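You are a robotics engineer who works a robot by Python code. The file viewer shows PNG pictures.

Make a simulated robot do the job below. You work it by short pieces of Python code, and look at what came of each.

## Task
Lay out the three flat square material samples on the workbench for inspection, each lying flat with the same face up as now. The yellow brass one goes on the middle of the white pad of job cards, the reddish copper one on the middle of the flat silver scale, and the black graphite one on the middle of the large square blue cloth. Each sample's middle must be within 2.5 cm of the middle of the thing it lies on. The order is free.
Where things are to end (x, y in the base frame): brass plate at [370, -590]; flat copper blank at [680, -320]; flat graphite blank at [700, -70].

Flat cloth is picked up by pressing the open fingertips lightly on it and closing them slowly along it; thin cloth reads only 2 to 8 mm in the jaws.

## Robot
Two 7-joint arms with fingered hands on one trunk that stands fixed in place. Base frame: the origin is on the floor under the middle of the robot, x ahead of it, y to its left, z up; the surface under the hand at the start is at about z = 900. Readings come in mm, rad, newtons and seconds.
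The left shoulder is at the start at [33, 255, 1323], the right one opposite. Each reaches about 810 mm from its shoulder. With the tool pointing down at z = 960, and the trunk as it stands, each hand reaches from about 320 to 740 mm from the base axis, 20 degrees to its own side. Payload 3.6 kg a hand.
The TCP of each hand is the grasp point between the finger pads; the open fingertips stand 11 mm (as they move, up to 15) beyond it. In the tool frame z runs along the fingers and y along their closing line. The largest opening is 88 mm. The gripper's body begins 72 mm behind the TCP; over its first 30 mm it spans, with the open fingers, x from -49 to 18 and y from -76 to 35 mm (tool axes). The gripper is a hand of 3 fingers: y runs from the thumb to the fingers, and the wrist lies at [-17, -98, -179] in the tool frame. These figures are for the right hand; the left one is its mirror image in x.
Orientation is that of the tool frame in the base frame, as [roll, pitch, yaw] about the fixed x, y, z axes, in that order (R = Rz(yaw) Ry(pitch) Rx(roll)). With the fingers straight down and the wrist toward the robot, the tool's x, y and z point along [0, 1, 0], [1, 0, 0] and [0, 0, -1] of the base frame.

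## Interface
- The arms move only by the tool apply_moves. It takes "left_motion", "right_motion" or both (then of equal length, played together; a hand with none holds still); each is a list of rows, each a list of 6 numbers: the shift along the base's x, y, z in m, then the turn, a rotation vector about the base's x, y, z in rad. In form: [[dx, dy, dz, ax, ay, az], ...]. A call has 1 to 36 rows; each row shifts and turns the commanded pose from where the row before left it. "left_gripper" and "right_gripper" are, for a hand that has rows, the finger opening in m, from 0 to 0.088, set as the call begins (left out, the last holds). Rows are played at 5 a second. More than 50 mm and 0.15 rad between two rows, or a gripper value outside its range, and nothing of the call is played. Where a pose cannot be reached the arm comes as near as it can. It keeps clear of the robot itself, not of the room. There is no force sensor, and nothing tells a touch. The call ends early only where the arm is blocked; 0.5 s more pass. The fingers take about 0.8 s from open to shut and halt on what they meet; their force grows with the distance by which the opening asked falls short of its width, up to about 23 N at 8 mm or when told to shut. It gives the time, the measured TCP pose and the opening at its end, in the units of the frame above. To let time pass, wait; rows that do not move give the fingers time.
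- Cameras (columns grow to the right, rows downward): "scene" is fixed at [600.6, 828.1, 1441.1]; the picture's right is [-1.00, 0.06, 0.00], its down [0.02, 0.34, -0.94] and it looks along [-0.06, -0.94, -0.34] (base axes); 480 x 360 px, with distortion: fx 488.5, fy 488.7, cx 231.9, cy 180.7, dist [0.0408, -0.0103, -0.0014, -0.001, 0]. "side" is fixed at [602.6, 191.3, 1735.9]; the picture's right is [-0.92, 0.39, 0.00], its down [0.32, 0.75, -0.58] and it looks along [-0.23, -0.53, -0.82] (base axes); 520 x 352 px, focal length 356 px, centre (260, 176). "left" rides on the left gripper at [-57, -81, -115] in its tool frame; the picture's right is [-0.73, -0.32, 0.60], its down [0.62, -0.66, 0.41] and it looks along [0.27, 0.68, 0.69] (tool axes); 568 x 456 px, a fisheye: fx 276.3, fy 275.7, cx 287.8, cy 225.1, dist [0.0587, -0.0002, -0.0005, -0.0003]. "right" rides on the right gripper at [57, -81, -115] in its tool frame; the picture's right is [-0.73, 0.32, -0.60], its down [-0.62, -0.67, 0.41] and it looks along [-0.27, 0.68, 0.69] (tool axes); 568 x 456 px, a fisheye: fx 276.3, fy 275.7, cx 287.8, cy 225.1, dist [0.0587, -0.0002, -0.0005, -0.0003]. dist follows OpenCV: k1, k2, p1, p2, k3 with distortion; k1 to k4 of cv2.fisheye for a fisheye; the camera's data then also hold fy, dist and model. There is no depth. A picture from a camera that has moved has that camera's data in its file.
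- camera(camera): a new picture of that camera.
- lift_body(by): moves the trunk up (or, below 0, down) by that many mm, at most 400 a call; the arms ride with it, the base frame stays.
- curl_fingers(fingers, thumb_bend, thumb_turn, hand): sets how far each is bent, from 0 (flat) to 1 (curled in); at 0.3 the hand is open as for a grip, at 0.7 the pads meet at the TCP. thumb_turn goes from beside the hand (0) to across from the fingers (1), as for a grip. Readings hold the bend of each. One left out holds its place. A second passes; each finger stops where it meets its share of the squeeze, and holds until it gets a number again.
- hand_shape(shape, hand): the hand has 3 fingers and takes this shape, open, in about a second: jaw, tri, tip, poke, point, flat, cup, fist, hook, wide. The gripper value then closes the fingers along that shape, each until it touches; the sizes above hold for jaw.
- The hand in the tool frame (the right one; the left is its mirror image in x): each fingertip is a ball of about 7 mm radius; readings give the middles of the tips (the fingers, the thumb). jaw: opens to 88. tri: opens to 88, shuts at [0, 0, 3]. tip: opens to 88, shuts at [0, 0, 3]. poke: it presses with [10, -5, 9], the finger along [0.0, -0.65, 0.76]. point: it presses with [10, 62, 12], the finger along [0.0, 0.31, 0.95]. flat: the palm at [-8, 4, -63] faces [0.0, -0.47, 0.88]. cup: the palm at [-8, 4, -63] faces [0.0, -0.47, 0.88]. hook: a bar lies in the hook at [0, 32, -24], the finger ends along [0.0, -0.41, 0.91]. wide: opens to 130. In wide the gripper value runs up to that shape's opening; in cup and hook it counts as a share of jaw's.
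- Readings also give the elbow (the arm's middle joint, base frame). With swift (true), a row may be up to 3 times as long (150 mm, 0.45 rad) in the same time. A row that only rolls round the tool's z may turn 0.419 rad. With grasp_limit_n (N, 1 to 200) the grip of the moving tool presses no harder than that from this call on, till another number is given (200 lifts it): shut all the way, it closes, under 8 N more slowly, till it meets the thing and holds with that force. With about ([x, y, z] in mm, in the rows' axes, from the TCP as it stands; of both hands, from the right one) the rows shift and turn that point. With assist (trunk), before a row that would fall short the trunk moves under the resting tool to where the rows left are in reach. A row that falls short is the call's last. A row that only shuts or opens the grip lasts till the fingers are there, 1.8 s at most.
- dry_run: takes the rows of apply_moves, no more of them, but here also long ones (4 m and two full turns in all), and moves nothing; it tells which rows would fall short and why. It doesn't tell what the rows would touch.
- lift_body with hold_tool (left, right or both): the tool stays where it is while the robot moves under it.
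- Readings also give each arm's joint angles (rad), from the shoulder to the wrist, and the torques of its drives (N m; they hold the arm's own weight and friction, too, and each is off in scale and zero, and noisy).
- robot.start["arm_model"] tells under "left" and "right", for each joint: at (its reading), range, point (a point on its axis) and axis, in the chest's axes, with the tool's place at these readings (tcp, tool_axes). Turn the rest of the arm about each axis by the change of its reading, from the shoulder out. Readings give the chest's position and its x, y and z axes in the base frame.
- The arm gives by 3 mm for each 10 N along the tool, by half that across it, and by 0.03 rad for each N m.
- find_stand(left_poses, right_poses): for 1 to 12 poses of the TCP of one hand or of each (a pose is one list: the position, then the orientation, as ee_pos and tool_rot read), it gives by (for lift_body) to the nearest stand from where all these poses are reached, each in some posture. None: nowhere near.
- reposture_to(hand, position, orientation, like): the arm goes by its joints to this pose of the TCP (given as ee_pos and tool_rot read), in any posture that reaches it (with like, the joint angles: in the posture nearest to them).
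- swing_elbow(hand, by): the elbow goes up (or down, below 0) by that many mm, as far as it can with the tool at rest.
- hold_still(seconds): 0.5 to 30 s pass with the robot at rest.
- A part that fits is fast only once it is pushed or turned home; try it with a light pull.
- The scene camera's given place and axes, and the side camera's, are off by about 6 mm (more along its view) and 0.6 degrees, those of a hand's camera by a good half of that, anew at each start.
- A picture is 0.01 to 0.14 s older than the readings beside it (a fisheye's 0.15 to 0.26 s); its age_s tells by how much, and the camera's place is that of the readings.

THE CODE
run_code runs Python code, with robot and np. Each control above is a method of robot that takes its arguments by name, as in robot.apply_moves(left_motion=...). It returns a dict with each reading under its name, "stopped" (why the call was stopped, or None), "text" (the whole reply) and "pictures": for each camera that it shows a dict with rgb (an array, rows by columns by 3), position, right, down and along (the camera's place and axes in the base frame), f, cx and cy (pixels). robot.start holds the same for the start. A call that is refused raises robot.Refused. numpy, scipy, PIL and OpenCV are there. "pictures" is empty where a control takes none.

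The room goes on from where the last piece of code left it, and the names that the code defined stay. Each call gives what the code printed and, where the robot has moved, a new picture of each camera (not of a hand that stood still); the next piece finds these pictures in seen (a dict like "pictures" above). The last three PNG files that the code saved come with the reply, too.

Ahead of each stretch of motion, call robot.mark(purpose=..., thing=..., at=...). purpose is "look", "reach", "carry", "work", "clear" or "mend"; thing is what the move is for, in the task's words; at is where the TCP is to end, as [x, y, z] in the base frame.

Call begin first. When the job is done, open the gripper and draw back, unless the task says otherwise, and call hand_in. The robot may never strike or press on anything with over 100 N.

Request:
begin()

```text
The code runs in /workdir/runs/start0.
t: 0.0
left_ee_pos: [439.5, -62.5, 1189.7]
left_tool_rot: [-3.141, -0.002, 1.573]
left_opening: 87.6
left_shape: jaw
left_bend: [0.3, 0.3, 0.97]
left_fingertips: [[-10.4, 50.9, 2.6], [9.8, 51.7, 3.2], [-0.6, -51.3, 0.7]]
left_joint angles: [1.285, -0.052, -1.112, 1.747, 0.572, -2.016, 1.309]
left_joint torques: [13.04, -3.5, 5.04, 2.3, -0.46, 0.26, 0.03]
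left_elbow: [332.4, 212.5, 1237.5]
right_ee_pos: [376.7, -429.6, 1184.4]
right_tool_rot: [3.141, -0.004, 1.571]
right_opening: 87.9
right_shape: jaw
right_bend: [0.3, 0.3, 0.97]
right_fingertips: [[9.4, 51.2, 3.7], [-9.7, 51.1, 2.9], [-0.1, -50.7, 0.6]]
right_joint angles: [-0.031, 2.562, -0.487, 2.258, 1.539, -0.059, 0.864]
right_joint torques: [4.56, 7.35, 1.68, -2.5, -0.06, 0.29, 0.01]
right_elbow: [80.3, -439.8, 1576.1]
trunk travel left (down, up): [-465.0, 292.0]
chest position: [16.8, -1.7, 1323.6]
chest axes: [[0.9993, 0.0, -0.0368], [0.0, 1.0, 0.0013], [0.0368, -0.0013, 0.9993]]
at 0 s; pictures: scene, right, left, side
```

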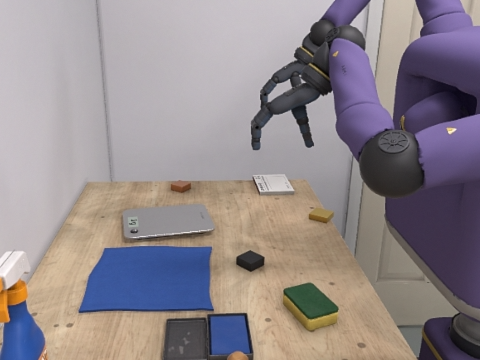

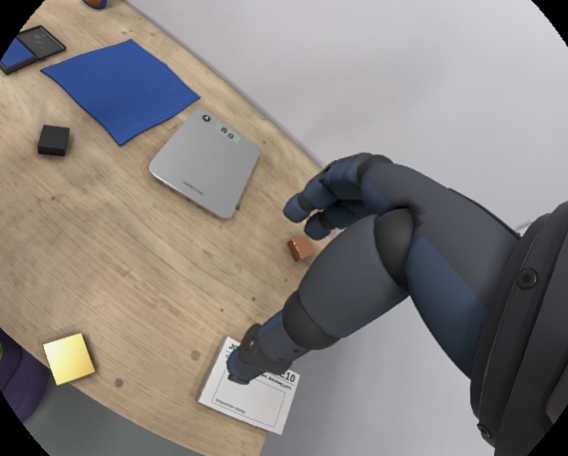

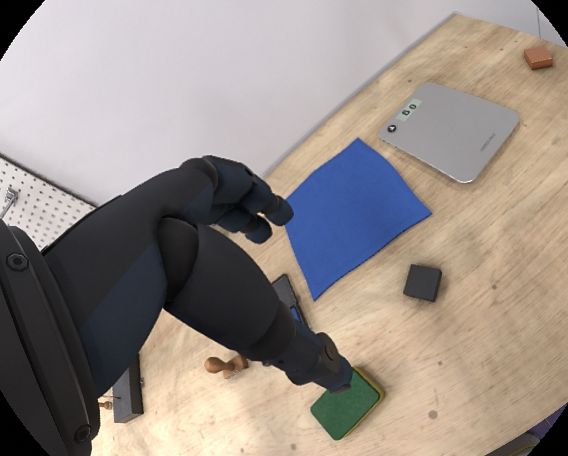

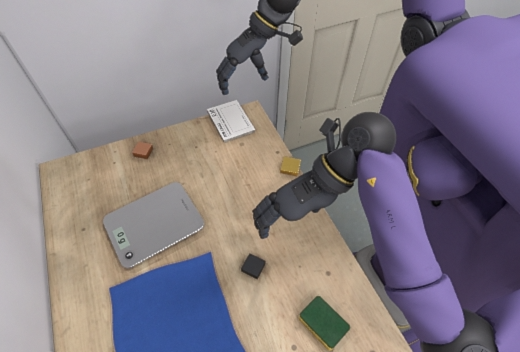

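```python
import cv2, os
from PIL import Image
print(robot.start.keys())
P=robot.start['pictures']
for k,v in P.items():
    print(k,{a:b for a,b in v.items() if a!='rgb'})
    Image.fromarray(v['rgb']).save(f's_{k}.png')
print(robot.start['arm_model'])
print(os.getcwd(), os.listdir('.'))
def up(pic,name,box=None,s=3):
    im=Image.fromarray(pic['rgb'])
    if box: im=im.crop(box)
    im=im.resize((im.width*s,im.height*s),Image.BICUBIC); im.save(name)
up(P['scene'],'a.png',(60,160,380,360),4)
up(P['side'],'b.png',(60,80,380,352),4)
up(P['right'],'c.png',(0,0,340,456),3)
```

```text
dict_keys(['stopped', 'text', 't', 'left_ee_pos', 'left_tool_rot', 'left_opening', 'left_shape', 'left_bend', 'left_fingertips', 'left_joint angles', 'left_joint torques', 'left_elbow', 'right_ee_pos', 'right_tool_rot', 'right_opening', 'right_shape', 'right_bend', 'right_fingertips', 'right_joint angles', 'right_joint torques', 'right_elbow', 'trunk travel left (down, up)', 'chest position', 'chest axes', 'pictures', 'arm_model'])
scene {'position': array([ 600.6,  828.1, 1441.1]), 'right': array([-0.998 ,  0.0634,  0.    ]), 'down': array([ 0.0219,  0.3442, -0.9387]), 'along': array([-0.0595, -0.9368, -0.3449]), 'f': 488.5, 'cx': 231.9, 'cy': 180.7, 'fy': 488.7, 'dist': array([ 0.0408, -0.0103, -0.0014, -0.001 ,  0.    ]), 'model': 'radial', 'age_s': 0.071}
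right {'position': array([ 295.4, -370.9, 1299.3]), 'right': array([ 0.3175, -0.7349,  0.5993]), 'down': array([-0.6652, -0.623 , -0.4115]), 'along': array([ 0.6757, -0.268 , -0.6866]), 'f': 276.3, 'cx': 287.8, 'cy': 225.1, 'fy': 275.7, 'dist': array([ 0.0587, -0.0002, -0.0005, -0.0003]), 'model': 'fisheye', 'age_s': 0.206}
left {'position': array([ 359.2, -121.1, 1305.6]), 'right': array([-0.3186, -0.7349, -0.5987]), 'down': array([-0.6668,  0.6227, -0.4095]), 'along': array([ 0.6738,  0.2687, -0.6884]), 'f': 276.3, 'cx': 287.8, 'cy': 225.1, 'fy': 275.7, 'dist': array([ 0.0587, -0.0002, -0.0005, -0.0003]), 'model': 'fisheye', 'age_s': 0.236}
side {'position': array([ 602.6,  191.3, 1735.9]), 'right': array([-0.9196,  0.3928,  0.    ]), 'down': array([ 0.3202,  0.7497, -0.5792]), 'along': array([-0.2275, -0.5326, -0.8152]), 'f': 356.4, 'cx': 260.0, 'cy': 176.0, 'age_s': 0.087}
{'left': {'at': [1.28421, -0.05253, -1.11195, 1.7462, 0.57229, -2.01516, 1.30917], 'range': [[-1.15192, 2.96706], [-0.40143, 2.56563], [-2.56563, 2.56563], [0.03491, 2.51327], [-2.86234, 2.86234], [-2.00713, 2.00713], [-3.00197, 3.00197]], 'point': [[16.8, 188.3, 0.5], [16.8, 256.3, 0.4], [106.5, 251.3, -25.8], [318.2, 213.7, -74.1], [337.9, 127.3, -35.5], [320.3, -43.4, 58.8], [355.1, -43.5, 16.2]], 'axis': [[0.0, -1.0, 0.0013], [0.2804, 0.0012, 0.9599], [-0.9586, 0.0529, 0.28], [-0.2737, -0.4434, -0.8535], [0.0895, 0.8718, -0.4816], [-0.7488, -0.26, -0.6097], [-0.6315, 0.0002, 0.7754]], 'slides': [False, False, False, False, False, False, False], 'tcp': [424.8, -60.3, -116.3], 'tool_axes': [[-0.0009, 1.0, -0.001], [0.9993, 0.0009, 0.0377], [0.0377, -0.0009, -0.9993]]}, 'right': {'at': [-0.03176, 2.56179, -0.4873, 2.25811, 1.53973, -0.05899, 0.86481], 'range': [[-1.15192, 2.96706], [-0.40143, 2.56563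], [-2.56563, 2.56563], [0.03491, 2.51327], [-2.86234, 2.86234], [-2.00713, 2.00713], [-3.00197, 3.00197]], 'point': [[16.8, -184.9, 1.0], [16.8, -252.9, 1.1], [19.1, -304.1, 79.4], [50.0, -435.0, 254.0], [127.7, -450.5, 198.6], [257.2, -441.9, 51.9], [292.0, -442.0, 9.4]], 'axis': [[0.0, -1.0, 0.0013], [-0.9996, 0.0001, 0.0294], [0.0245, -0.5468, 0.8369], [0.4823, 0.7398, 0.4692], [0.6613, 0.0438, -0.7489], [0.5892, -0.6482, 0.4824], [0.6328, -0.0011, -0.7744]], 'slides': [False, False, False, False, False, False, False], 'tcp': [362.0, -425.4, -123.0], 'tool_axes': [[0.0001, 1.0, -0.0013], [0.9992, 0.0, 0.0393], [0.0393, -0.0013, -0.9992]]}}
/workdir/runs/start0 ['now.json', '.link', 's_left.png', '.new', '.mark', '.shown', 's_scene.png', 'printed.txt', 's_side.png', 'pics', 's_right.png']
at 0 s; pictures: a.png, b.png, c.png
```

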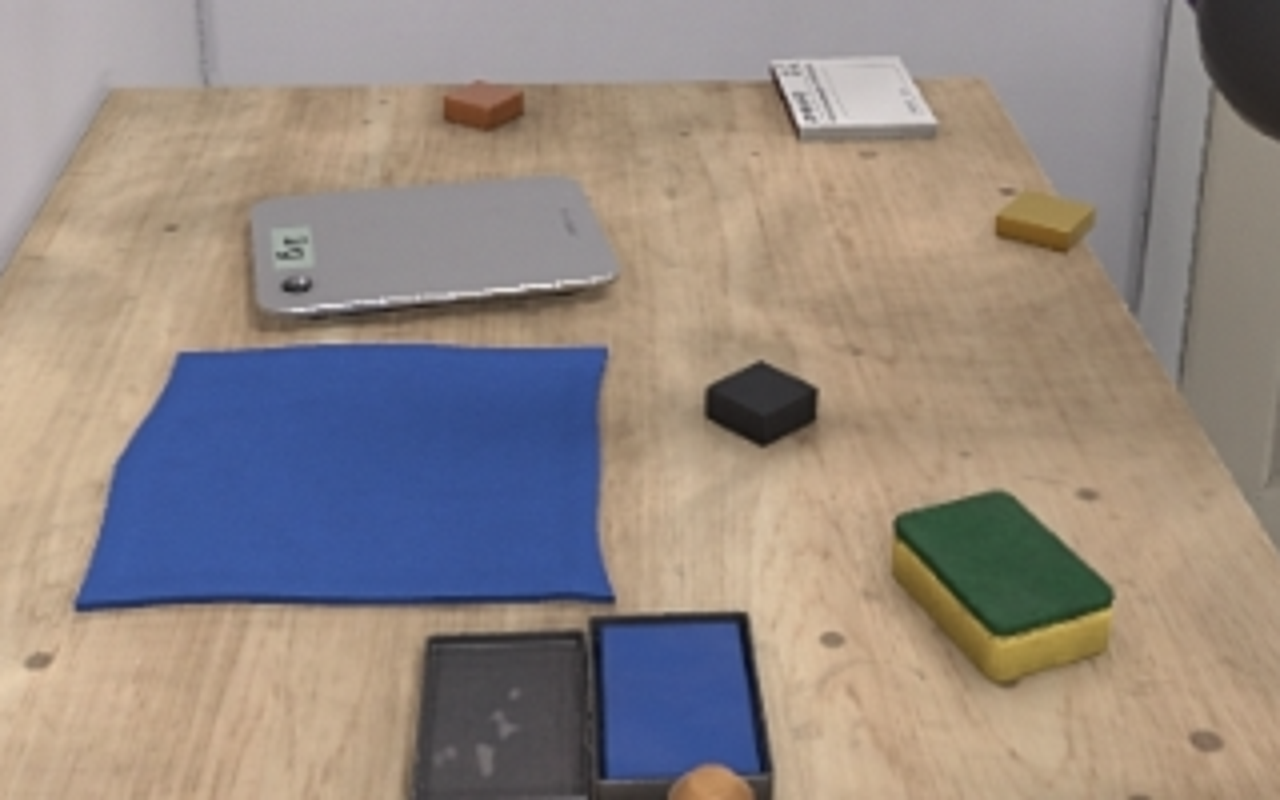

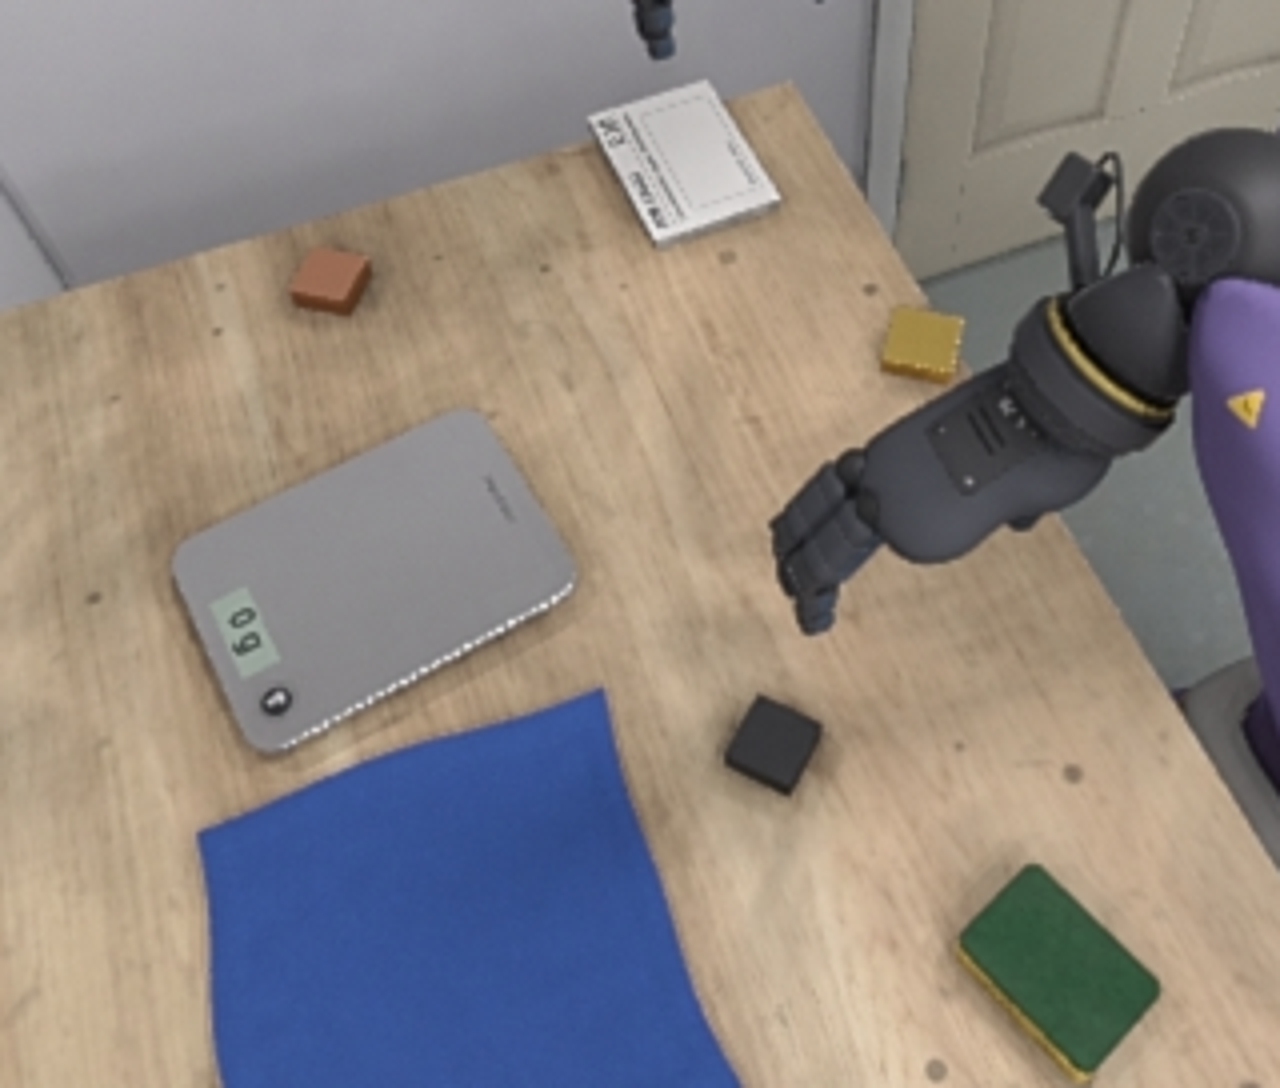

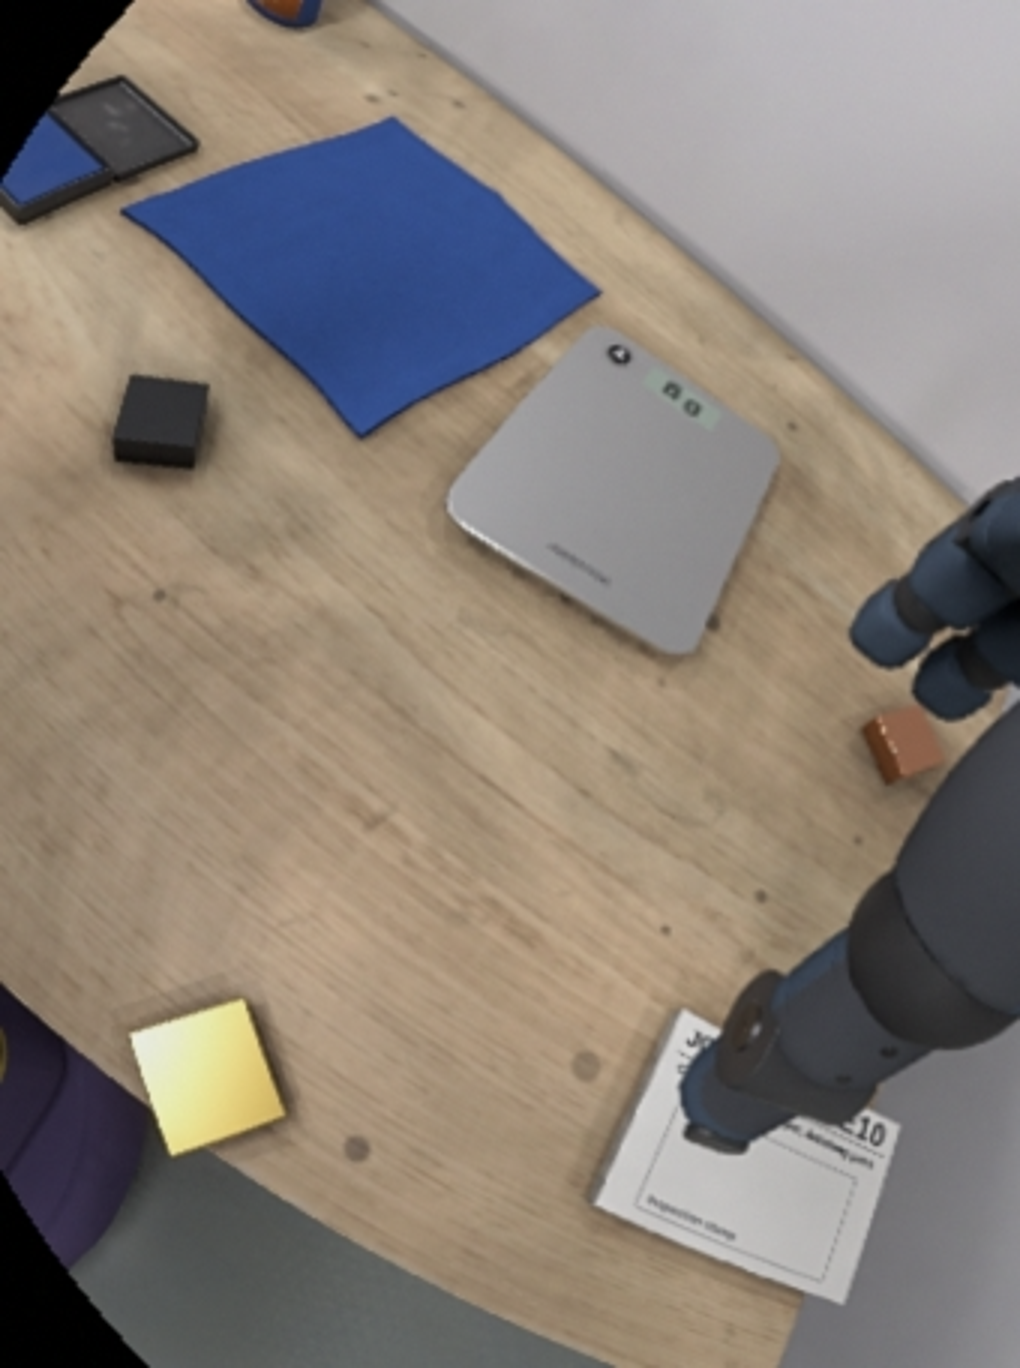

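```python
from scipy.spatial.transform import Rotation as Rot
from scipy.optimize import least_squares
from PIL import ImageDraw
def Kmat(p): return np.array([[p['f'],0,p['cx']],[0,p.get('fy',p['f']),p['cy']],[0,0,1.]])
def Rc(p):
    M=np.array([p['right'],p['down'],p['along']],float)
    u,s,vt=np.linalg.svd(M); return u@vt
def ray(p,uv):
    uv=np.array(uv,float).reshape(-1,1,2)
    m=p.get('model')
    if m=='fisheye': n=cv2.fisheye.undistortPoints(uv,Kmat(p),np.array(p['dist'],float))
    elif m=='radial': n=cv2.undistortPoints(uv,Kmat(p),np.array(p['dist'],float))
    else: n=cv2.undistortPoints(uv,Kmat(p),np.zeros(5))
    n=n.reshape(-1,2); d=np.c_[n,np.ones(len(n))]@Rc(p)
    return d/np.linalg.norm(d,axis=1,keepdims=True)
def proj(p,X):
    X=np.array(X,float).reshape(-1,3); c=(X-p['position'])@Rc(p).T
    m=p.get('model')
    if m=='fisheye':
        r=np.hypot(c[:,0],c[:,1]); th=np.arctan2(r,c[:,2]); k=p['dist']
        td=th*(1+k[0]*th**2+k[1]*th**4+k[2]*th**6+k[3]*th**8)
        s=td/np.maximum(r,1e-9)
        return np.c_[p['f']*c[:,0]*s+p['cx'],p['fy']*c[:,1]*s+p['cy']]
    d=np.array(p['dist'],float) if m=='radial' else np.zeros(5)
    return cv2.projectPoints(c,np.zeros(3),np.zeros(3),Kmat(p),d)[0].reshape(-1,2)
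def onz(p,uv,z):
    d=ray(p,uv); t=(z-p['position'][2])/d[:,2]; return p['position']+d*t[:,None]
def tri(obs):
    A=np.zeros((3,3));b=np.zeros(3)
    for p,uv in obs:
        d=ray(p,uv)[0]; M=np.eye(3)-np.outer(d,d); A+=M; b+=M@p['position']
    X=np.linalg.solve(A,b)
    return X,[np.round(proj(p,X)[0]-uv,1) for p,uv in obs]
def tile(pic,c,h=25,s=10,gamma=1.0):
    x0,y0=int(c[0])-h,int(c[1])-h
    a=pic['rgb']
    if gamma!=1: a=(255*(a/255.)**gamma).astype(np.uint8)
    im=Image.fromarray(a).crop((x0,y0,x0+2*h,y0+2*h)).resize((2*h*s,2*h*s),Image.BICUBIC)
    d=ImageDraw.Draw(im)
    for x in range(x0,x0+2*h):
        if x%5==0:
            X=(x-x0+.5)*s; d.line([(X,0),(X,8)],fill='red'); 
            if x%10==0:d.text((X-8,10),str(x),fill='red')
    for y in range(y0,y0+2*h):
        if y%5==0:
            Y=(y-y0+.5)*s; d.line([(0,Y),(8,Y)],fill='red'); 
            if y%10==0:d.text((10,Y-5),str(y),fill='red')
    return im
def sheet(ims,name,cols=2):
    w,h=ims[0].size; rows=(len(ims)+cols-1)//cols
    S=Image.new('RGB',(w*cols,h*rows))
    for i,m in enumerate(ims): S.paste(m,((i%cols)*w,(i//cols)*h))
    S.save(name)
sheet([tile(P['scene'],(250,260),gamma=.6),tile(P['side'],(253,266),gamma=.6),tile(P['right'],(54,140),gamma=.6),tile(P['left'],(423,283),gamma=.6)],'a.png')
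sheet([tile(P['scene'],(180,186)),tile(P['side'],(143,150)),tile(P['right'],(301,248)),tile(P['left'],(539,57))],'b.png')
sheet([tile(P['scene'],(321,215)),tile(P['side'],(290,166)),tile(P['right'],(69,359),h=31,s=8).resize((500,500))],'c.png')
for n,o in dict(g=[('scene',(250,258)),('side',(253,265)),('right',(54,138)),('left',(423,281))],c=[('scene',(180.5,183.5)),('side',(142.5,149)),('right',(302,247)),('left',(538,55))],b=[('scene',(321,212.5)),('side',(290.5,165)),('right',(69,359))]).items():
    print(n,tri([(P[k],uv) for k,uv in o]))
```

```text
g (array([ 493.13477715, -112.75001009,  912.4572563 ]), [array([3.6, 0.4]), array([-0.8, -0.2]), array([1.7, 1.1]), array([-3.7, -1.8])])
c (array([ 659.66398013, -576.27519134,  914.48500203]), [array([3. , 1.2]), array([-0.9, -0.2]), array([ 3.3, -0.5]), array([-2.8,  1.2])])
b (array([ 279.74561795, -347.21169672,  913.19435798]), [array([ 3.2, -0.3]), array([-1. ,  0.4]), array([ 3.2, -2.9])])
at 0 s; pictures: a.png, b.png, c.png
```

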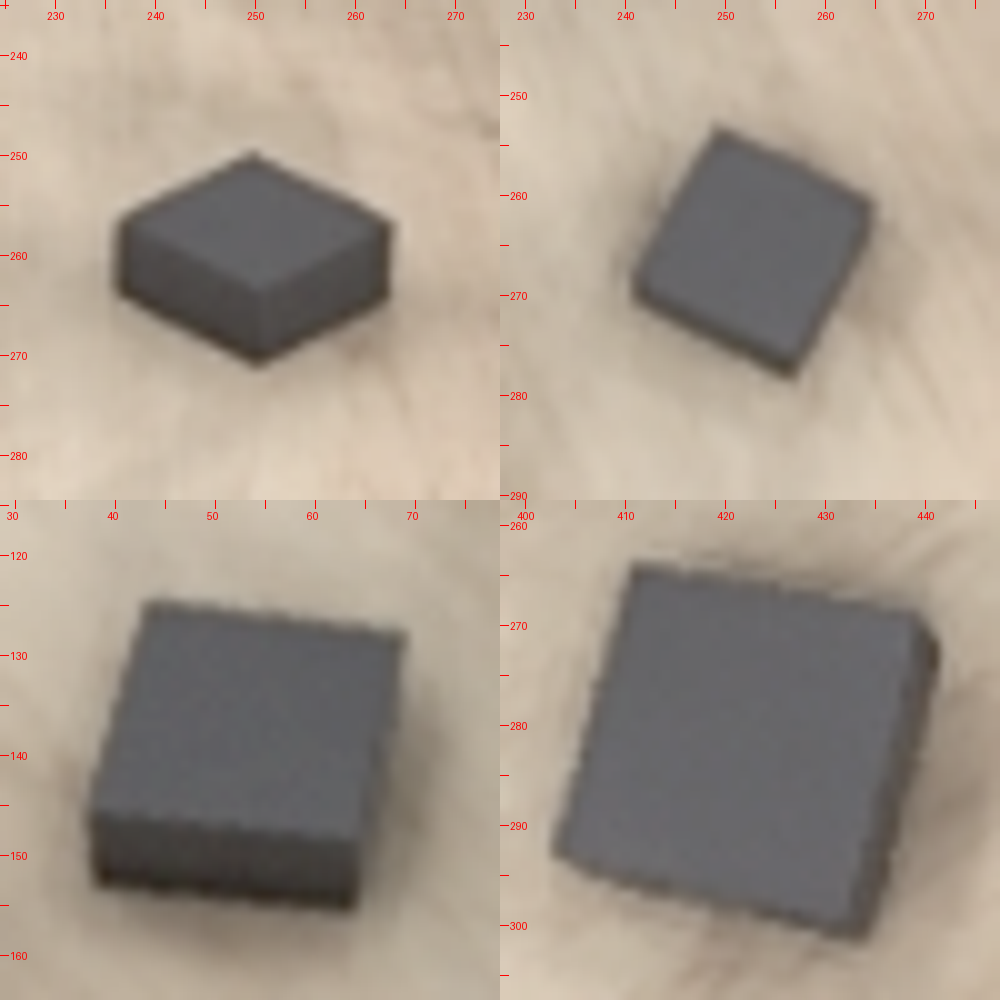

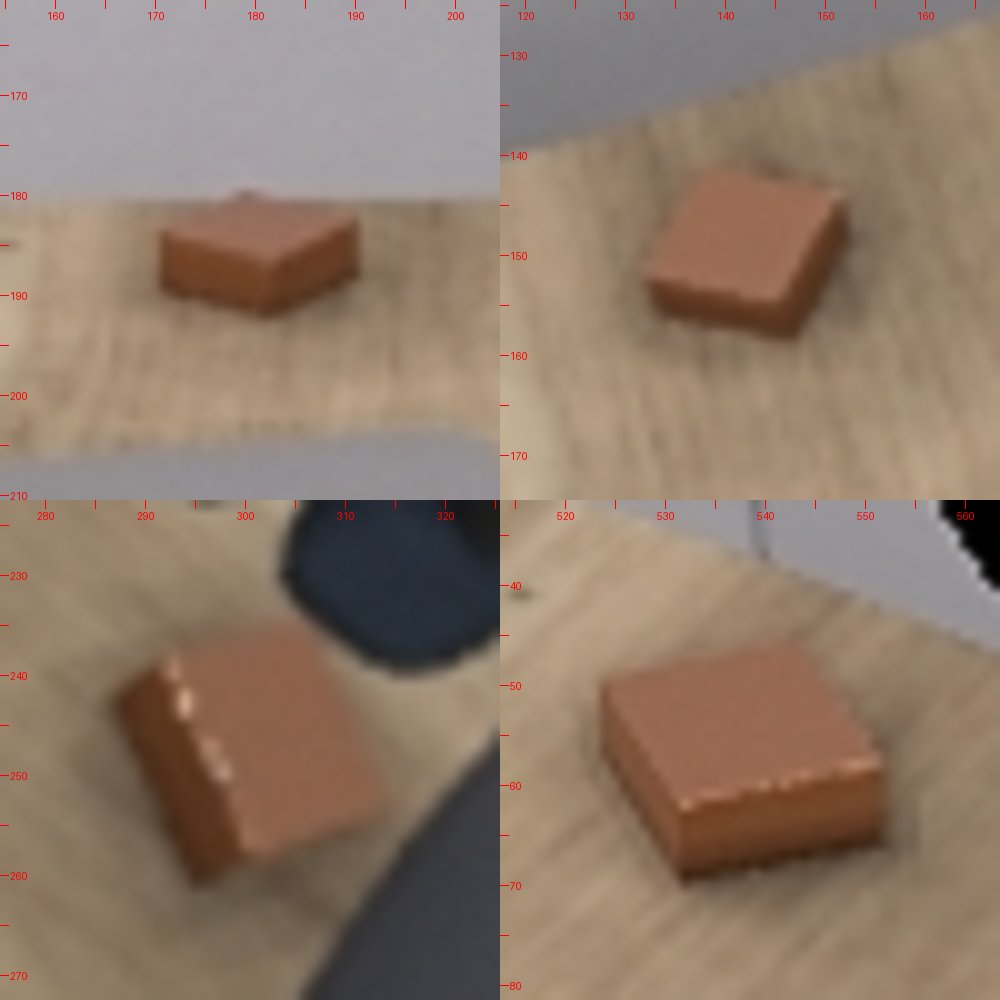

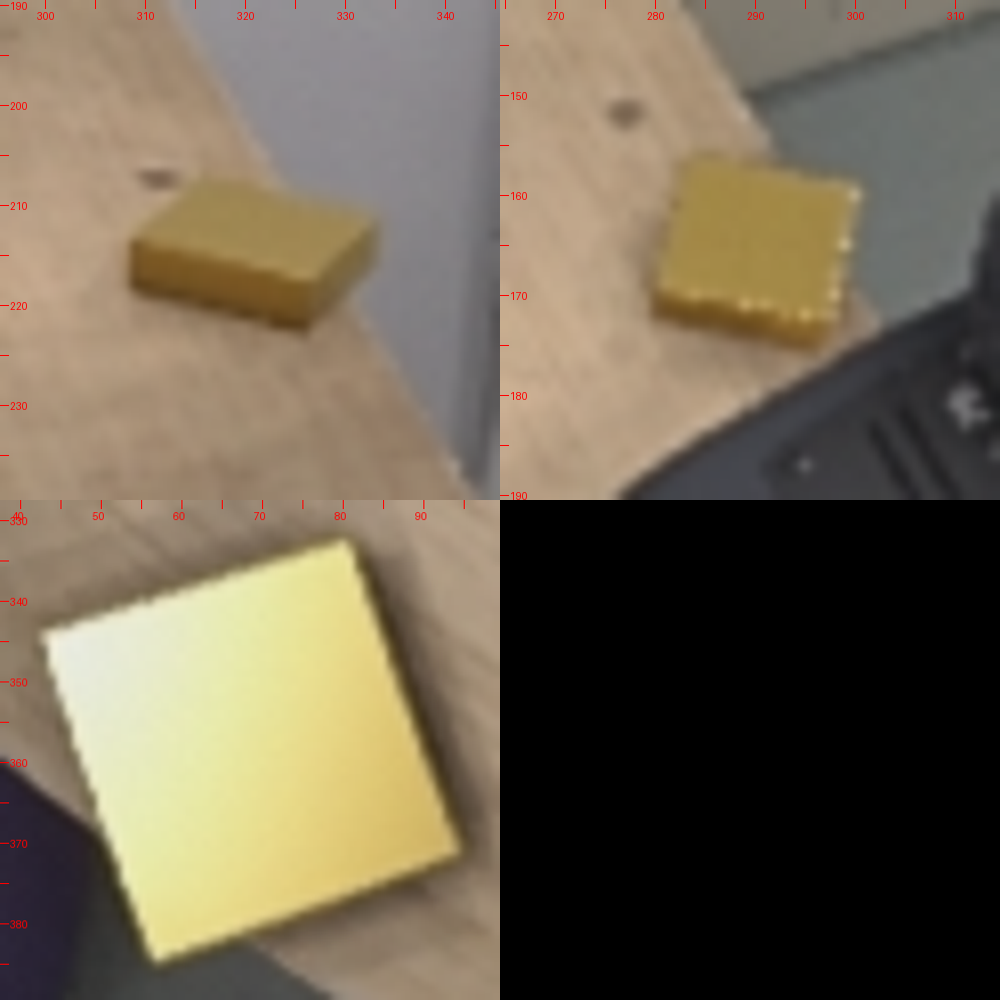

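```python
def tile2(pic,box,s=6,gamma=1.):
    x0,y0,x1,y1=box
    a=pic['rgb']
    if gamma!=1: a=(255*(a/255.)**gamma).astype(np.uint8)
    im=Image.fromarray(a).crop(box).resize(((x1-x0)*s,(y1-y0)*s),Image.BICUBIC)
    d=ImageDraw.Draw(im)
    for x in range(x0,x1):
        if x%10==0:
            X=(x-x0+.5)*s; d.line([(X,0),(X,8)],fill='red'); d.text((X-8,10),str(x),fill='red')
    for y in range(y0,y1):
        if y%10==0:
            Y=(y-y0+.5)*s; d.line([(0,Y),(8,Y)],fill='red'); d.text((10,Y-5),str(y),fill='red')
    return im
tile2(P['left'],(270,20,568,320),4).save('a.png')
sheet([tile(P['scene'],(273,184),h=30,s=10),tile(P['side'],(231,120),h=30,s=10),tile(P['right'],(250,385),h=60,s=5)],'b.png')
up(P['left'],'c.png',None,2)
```

```text
at 0 s; pictures: a.png, b.png, c.png
```

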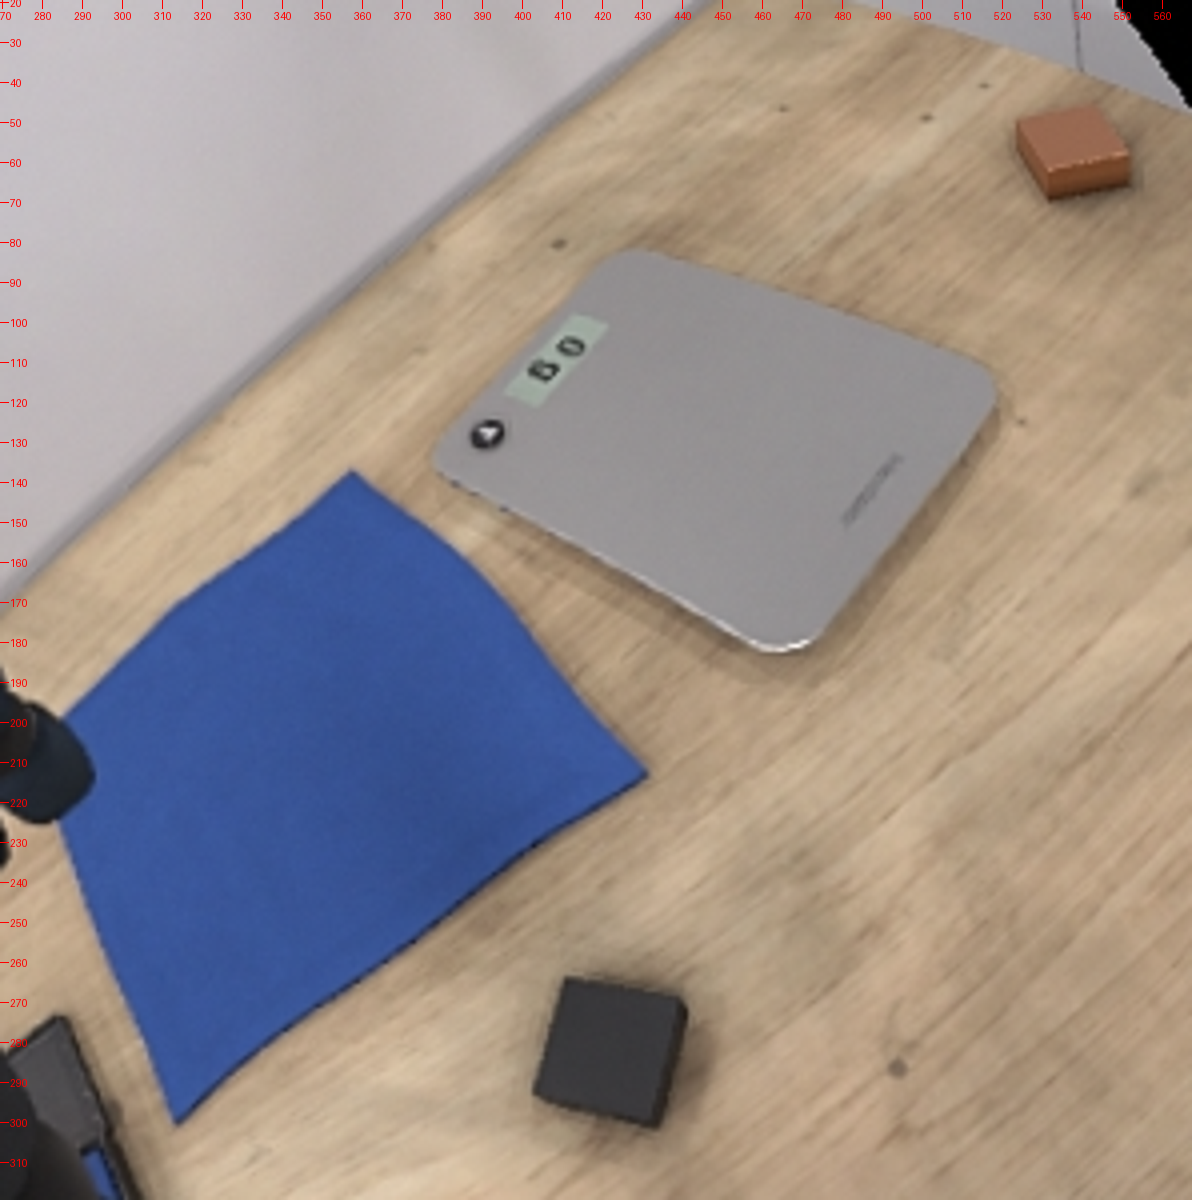

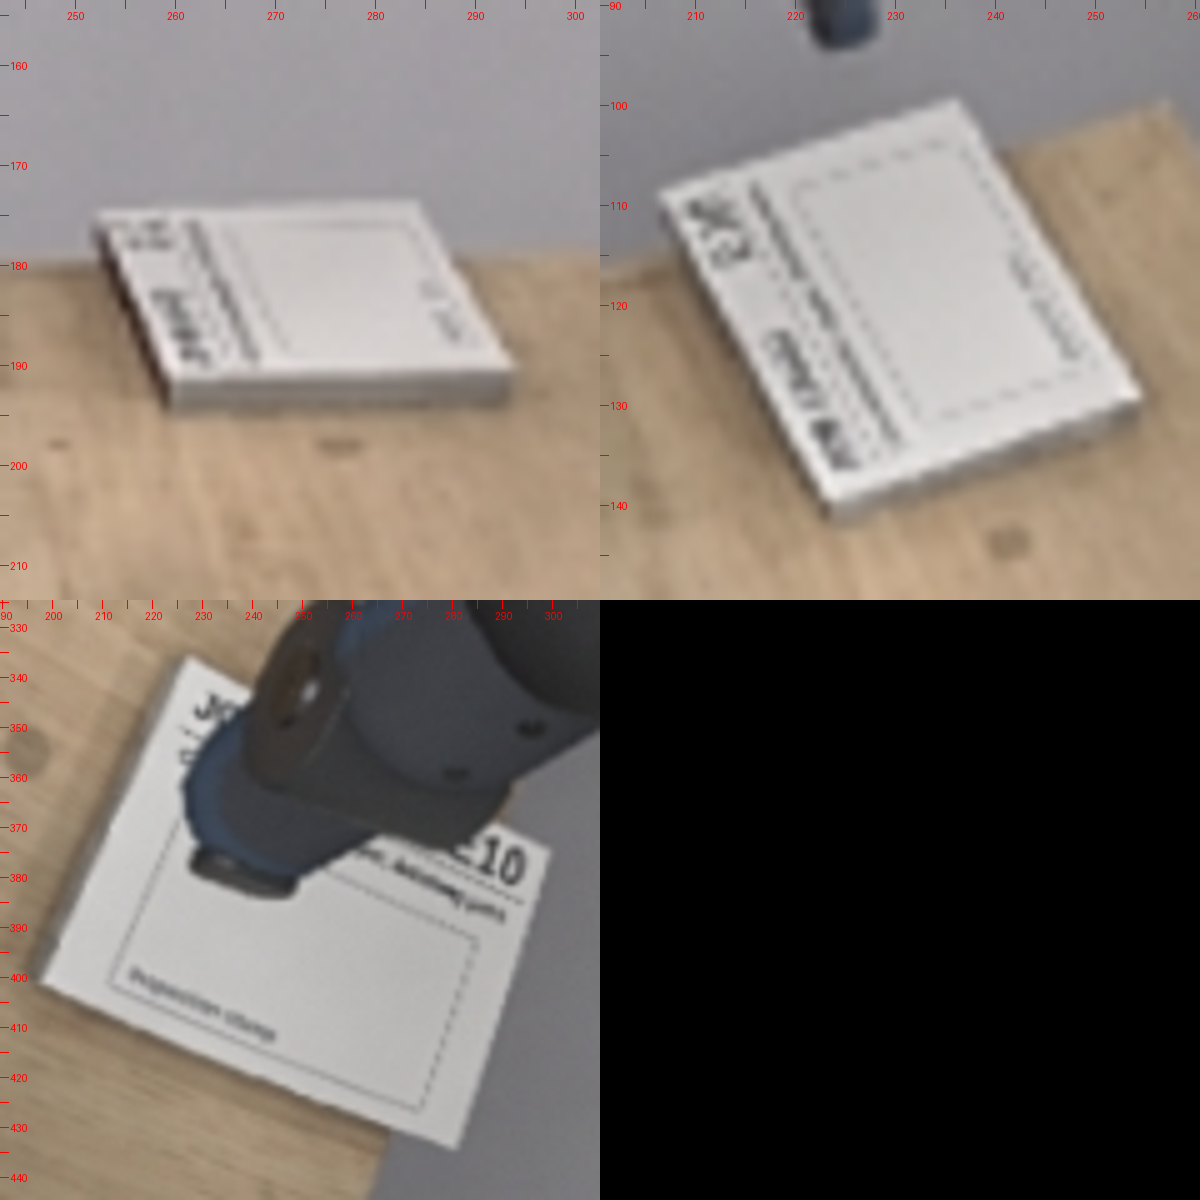

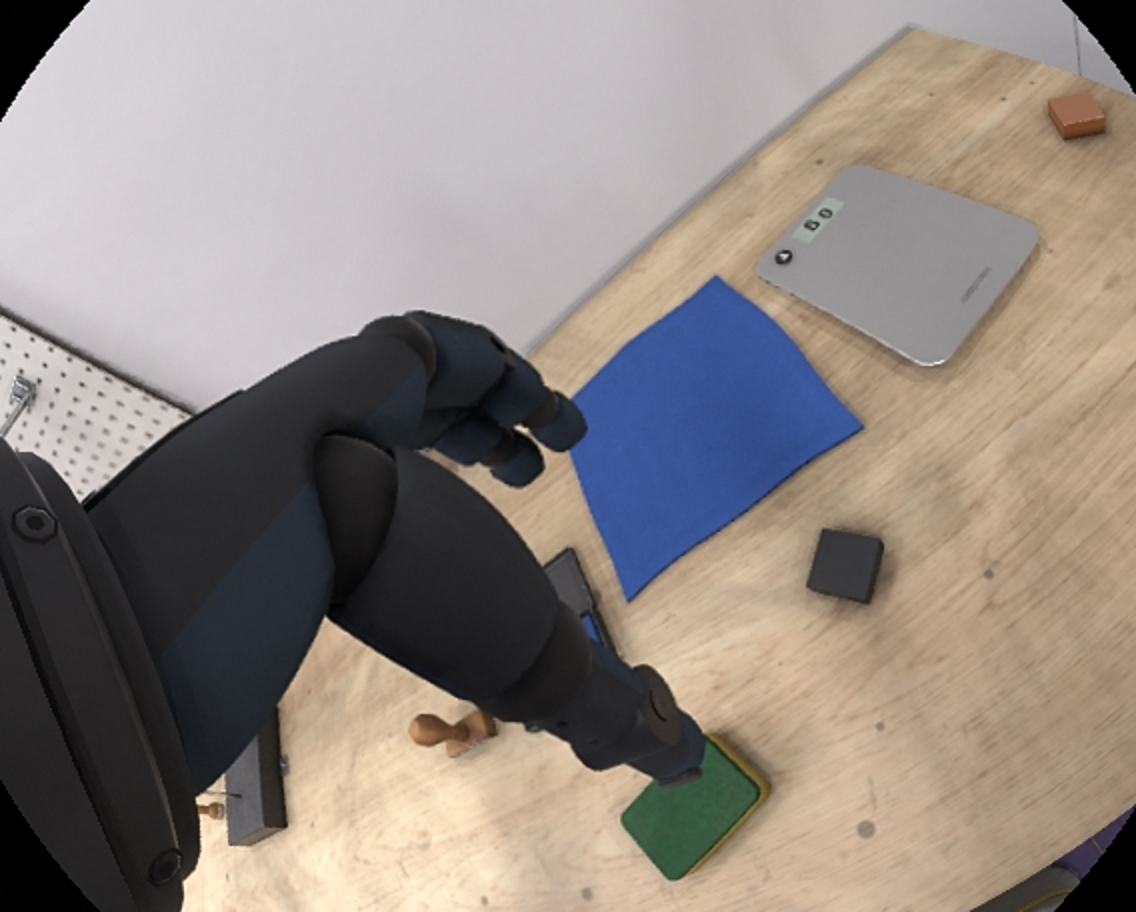

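```python
# box corners: A,B,C,D top (0..3), bottom 4..7
box_obs={
'g':{'scene':{0:(249.7,249.7),1:(263.6,256.5),2:(250.3,263.2),3:(236,256.5),6:(250.2,271.2),7:(236.2,263.8),5:(263.3,263.9)},
     'side':{0:(249.3,253),1:(265,260.8),2:(256.8,276.2),3:(240.6,268.3)},
     'right':{2:(43.2,124.3),3:(69.4,127.6),0:(64.3,148.6),1:(37.4,145.6),4:(64.2,155.6),5:(38,153)},
     'left':{3:(410.6,263.6),0:(439.3,268.7),1:(432.5,300.8),2:(402.6,293)}},
'c':{'scene':{0:(179,179.3),1:(190.2,182.2),2:(181.3,186.3),3:(170.4,183.4),6:(181.3,192.3),7:(170.6,189.5),5:(190.2,188.2)},
     'side':{0:(138.3,140.8),1:(151.8,143.5),2:(145.5,154.7),3:(131.6,151.8),6:(146.7,158.7)},
     'right':{2:(292,237.8),3:(305.7,233.8),0:(314.8,253.3),1:(300.2,258.8),6:(286.7,242),5:(295,261.5)},
     'left':{3:(523.5,49.5),0:(543,45.3),1:(552,57.7),2:(531.8,62),6:(531.8,70),5:(552,65.8)}},
'b':{'scene':{0:(316,206.8),1:(333.4,211),2:(326.3,217.7),3:(308.5,213.3),6:(326,222.8),7:(308.6,218.5)},
     'side':{0:(282.7,155.6),1:(300.7,159),2:(298,172.7),3:(279.8,169.2)},
     'right':{3:(81,332.2),0:(95,371.2),1:(56.5,385),2:(42.5,343.8)}},
'p':{'scene':{0:(251.8,174.7),1:(284.2,173.5),2:(294,190),3:(259.6,191.2),6:(293.6,194),7:(259.4,195)},
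     'side':{0:(206,108.8),1:(236.2,99.1),2:(254.8,129),3:(223.6,139.5)},
     'right':{0:(299.8,374.5),1:(281,434.3),2:(197.3,401),3:(227.3,335.5)}}}
def corners(b,zt):
    x,y,a,w,l,h=b
    u=np.array([np.cos(a),np.sin(a)]);v=np.array([-np.sin(a),np.cos(a)])
    c=np.array([x,y]); q=[c+u*w/2-v*l/2,c-u*w/2-v*l/2,c-u*w/2+v*l/2,c+u*w/2+v*l/2]
    return np.array([[*k,zt+h] for k in q]+[[*k,zt] for k in q])
free={'cl0':{'scene':(104.3,247.7),'side':(109,287.7),'right':(199.5,96.8),'left':(357.3,136.7)},
'cl1':{'scene':(211.5,246.3),'side':(210.5,251.5),'right':(119.8,144.5),'left':(431.5,212.7)},
'cl2':{'scene':(213,309),'right':(39.8,69.5),'left':(313.3,300.5)},
'cl3':{'scene':(78.5,311.2),'right':(130.8,38.5)},
'btn':{'scene':(133.7,230.5),'side':(128.5,254.7),'right':(205.8,117.5),'left':(391.3,128)}}
knots={'k1':{'scene':(276.5,198),'side':(241.3,143.8),'right':(194.5,354.8)},
'k2':{'scene':(311.3,207.4),'side':(277,151.7),'right':(118.5,382.2)},
'k3':{'left':(493.6,286.5),'right':(52.8,197.8),'scene':(273.5,247.3)},
'k4':{'left':(409,80.4),'side':(83,229),'scene':(102.3,216.5),'right':(263.5,141.5)},
'k5':{'left':(432.5,414),'side':(327.8,273),'scene':(331.5,283)},
'k6':{'side':(195.7,146.8),'right':(253.2,298.2),'scene':(230.5,192.8)},
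'k7':{'left':(501,48.8),'side':(113.8,162.2),'scene':(151.3,189.8)}}
cams=['scene','side','right','left']
def adj(p,e):
    q=dict(p); R=Rc(p); 
    q['position']=np.array(p['position'])+e[:3]@R
    R2=Rot.from_rotvec(e[3:]).as_matrix()@R
    q['right'],q['down'],q['along']=R2
    return q
binit={'g':[493,-113,-.7,45,45,18],'c':[660,-576,-.7,45,45,18],'b':[280,-347,-.5,50,50,15],'p':[370,-590,0,105,148,12]}
x0=np.r_[np.zeros(24),900,np.concatenate([binit[k] for k in binit]),np.concatenate([tri([(P[c],uv) for c,uv in o.items()])[0] for o in free.values()]),np.concatenate([tri([(P[c],uv) for c,uv in o.items()])[0][:2] for o in knots.values()])]
def unpack(x):
    E={c:x[6*i:6*i+6] for i,c in enumerate(cams)}; zt=x[24]; i=25
    B={};F={};Kn={}
    for k in binit: B[k]=x[i:i+6];i+=6
    for k in free: F[k]=x[i:i+3];i+=3
    for k in knots: Kn[k]=np.r_[x[i:i+2],zt];i+=2
    return E,zt,B,F,Kn
def res(x):
    E,zt,B,F,Kn=unpack(x); C={c:adj(P[c],E[c]) for c in cams}; r=[]
    for k,o in box_obs.items():
        X=corners(B[k],zt)
        for c,oo in o.items():
            r.append(((proj(C[c],X[list(oo)])-np.array(list(oo.values())))/.5).ravel())
    for D,S in((free,F),(knots,Kn)):
        for k,o in D.items():
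            for c,uv in o.items(): r.append((proj(C[c],S[k])[0]-uv)/.6)
    for c in cams:
        s=1 if c in('scene','side') else .55
        r.append(E[c]/(s*np.array([3.5,3.5,6,.006,.006,.006])))
    r.append([(zt-900)/8])
    return np.concatenate(r)
sol=least_squares(res,x0,loss='soft_l1',f_scale=2,x_scale='jac')
E,zt,B,F,Kn=unpack(sol.x)
np.set_printoptions(precision=3,suppress=True,linewidth=150)
print(np.sqrt(np.mean(sol.fun**2)),np.abs(sol.fun).max(),zt)
for d in (E,B,F,Kn):
    for k,v in d.items(): print(k,v)
cov=np.linalg.inv(sol.jac.T@sol.jac); print(np.sqrt(np.diag(cov))[24:49])
C0={c:adj(P[c],E[c]) for c in cams}
def ortho(p,z,xr=(200,1000),yr=(-720,250),s=1):
    xs=np.arange(xr[1],xr[0],-1/s); ys=np.arange(yr[1],yr[0],-1/s)
    XX,YY=np.meshgrid(xs,ys,indexing='ij')
    uv=proj(p,np.c_[XX.ravel(),YY.ravel(),np.full(XX.size,z)]).reshape(*XX.shape,2).astype(np.float32)
    im=Image.fromarray(cv2.remap(p['rgb'],uv[...,0],uv[...,1],cv2.INTER_CUBIC))
    d=ImageDraw.Draw(im); st=50 if s<3 else 10
    for x in range(int(np.ceil(xr[0]/st))*st,int(xr[1]),st): d.text((2,(xr[1]-x)*s-5),f'- {x}',fill='red')
    for y in range(int(np.ceil(yr[0]/st))*st,int(yr[1]),st): d.line([((yr[1]-y)*s,0),((yr[1]-y)*s,8)],fill='red'); d.text(((yr[1]-y)*s-10,10),f'{y}',fill='red')
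    return im
ortho(C0['right'],zt).save('a.png'); ortho(C0['side'],zt).save('b.png')
```

```text
0.49052018180698154 2.442238804922681 900.3202592069301
scene [ 0.739 -1.645  0.1    0.002 -0.01   0.01 ]
side [-0.334  1.298  4.233 -0.    -0.005  0.002]
right [ 1.063  1.024 -2.114 -0.002  0.001  0.004]
left [-0.93   0.46   5.076  0.002  0.001 -0.006]
g [ 488.462 -109.548   -0.863   43.327   43.057   18.396]
c [ 653.183 -570.262   -0.634   42.829   43.538   19.418]
b [ 273.044 -346.437   -0.628   50.419   50.122   14.967]
p [ 368.134 -588.821    0.036  105.432  149.17    11.459]
cl0 [ 815.58  -193.008  904.466]
cl1 [ 569.753 -186.291  904.973]
cl2 [574.512  56.319 903.008]
cl3 [820.441  48.675 903.111]
btn [ 754.756 -248.6    919.222]
k1 [ 369.992 -485.383  900.32 ]
k2 [ 282.917 -414.042  900.32 ]
k3 [ 424.162 -184.302  900.32 ]
k4 [ 852.598 -375.309  900.32 ]
k5 [329.049 -26.337 900.32 ]
k6 [ 502.381 -528.654  900.32 ]
k7 [ 741.415 -564.659  900.32 ]
[2.569 1.926 1.585 0.008 0.485 0.515 0.624 2.694 2.607 0.011 0.779 0.601 0.626 2.04  1.787 0.008 0.577 0.61  0.855 2.258 2.771 0.004 0.844 1.253
 1.047]
at 0 s; pictures: a.png, b.png
```

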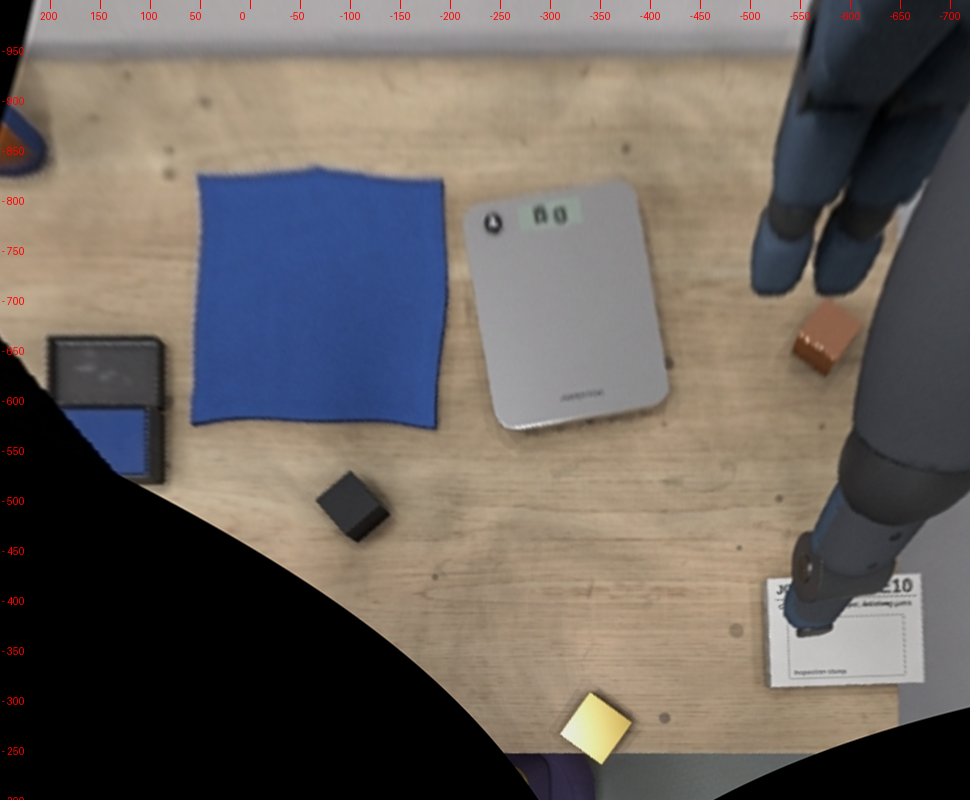

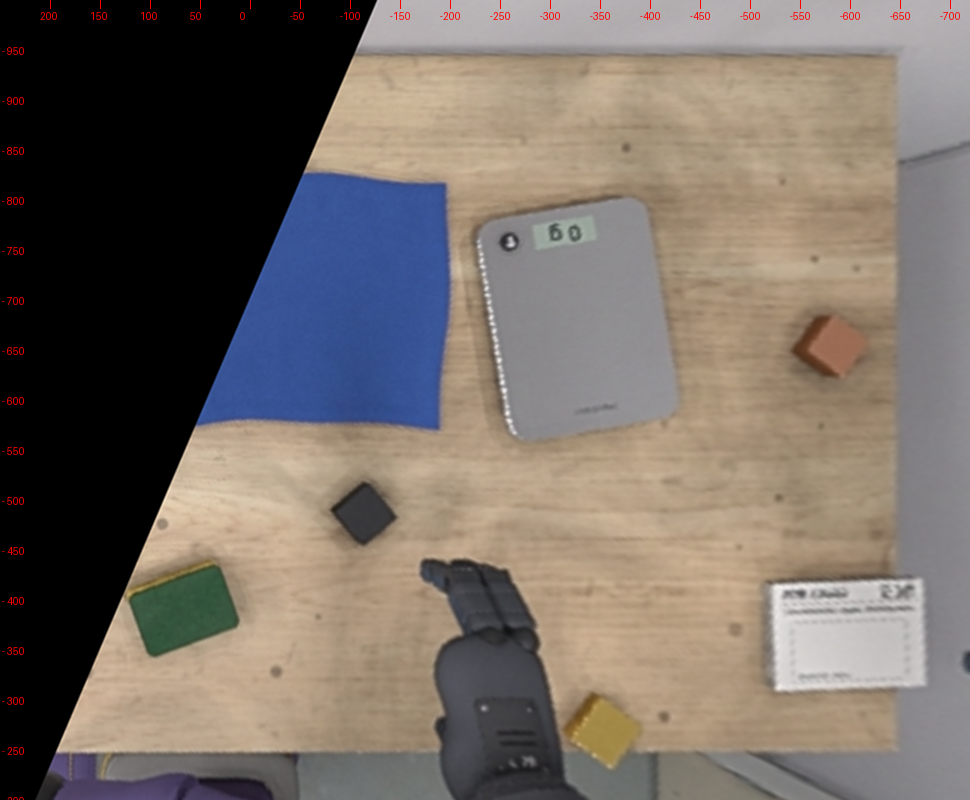

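```python
def Rdown(a):  # fingers down, tool y at heading a
    y=np.array([np.cos(a),np.sin(a),0]); z=np.array([0,0,-1.]); return np.c_[np.cross(y,z),y,z]
def pose(p,a): return [float(v) for v in p]+[float(v) for v in Rot.from_matrix(Rdown(a)).as_euler('xyz')]
ims=[ortho(C0[c],918,(540,820),(-440,-200),2) for c in cams]
sheet(ims,'a.png')
# wall corner: intersect the vertical planes
def hz(p,uv):
    d=ray(p,uv)[0]; return p['position'][:2],d[:2]/np.linalg.norm(d[:2])
o1,d1=hz(C0['scene'],(108,150)); o2,d2=hz(C0['left'],(539,30)); o3,d3=hz(C0['side'],(68,141))
for o,d in((o1,d1),(o2,d2),(o3,d3)): print(o+d*(955-o[0])/d[0])
print(o1+d1*np.linalg.solve(np.c_[d1,-d2],o2-o1)[0])
RP=dict(b=pose([273,-346,910],-.628),b2=pose([273,-346,910],.943),pad=pose([368,-589,922],-.628),c=pose([653,-570,910],-.634),sc=pose([680,-320,930],-.2),g=pose([488,-110,910],.708),cl=pose([697,-69,914],.4))
LP=dict(g=pose([488,-110,910],-.863),cl=pose([697,-69,914],-.5))
for k,v in RP.items(): print('R',k,robot.find_stand(right_poses=[v])['text'])
for k,v in LP.items(): print('L',k,robot.find_stand(left_poses=[v])['text'])
print(robot.find_stand(right_poses=[RP[k] for k in('b','pad','c','sc')],left_poses=list(LP.values())))
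```

```text
[  955.    -1077.046]
[  955.   -1060.14]
[  955.    -1051.087]
[  950.519 -1053.02 ]
R b by: 0.0
R b2 by: 0.0
R pad by: 0.0
R c by: -400.0
R sc by: -300.0
R g by: 0.0
R cl by: -400.0
L g by: -200.0
L cl by: -400.0
{'stopped': None, 'text': 'by: None', 'by': None, 'pictures': {}}
at 0 s; pictures: scene, side, a.png
```

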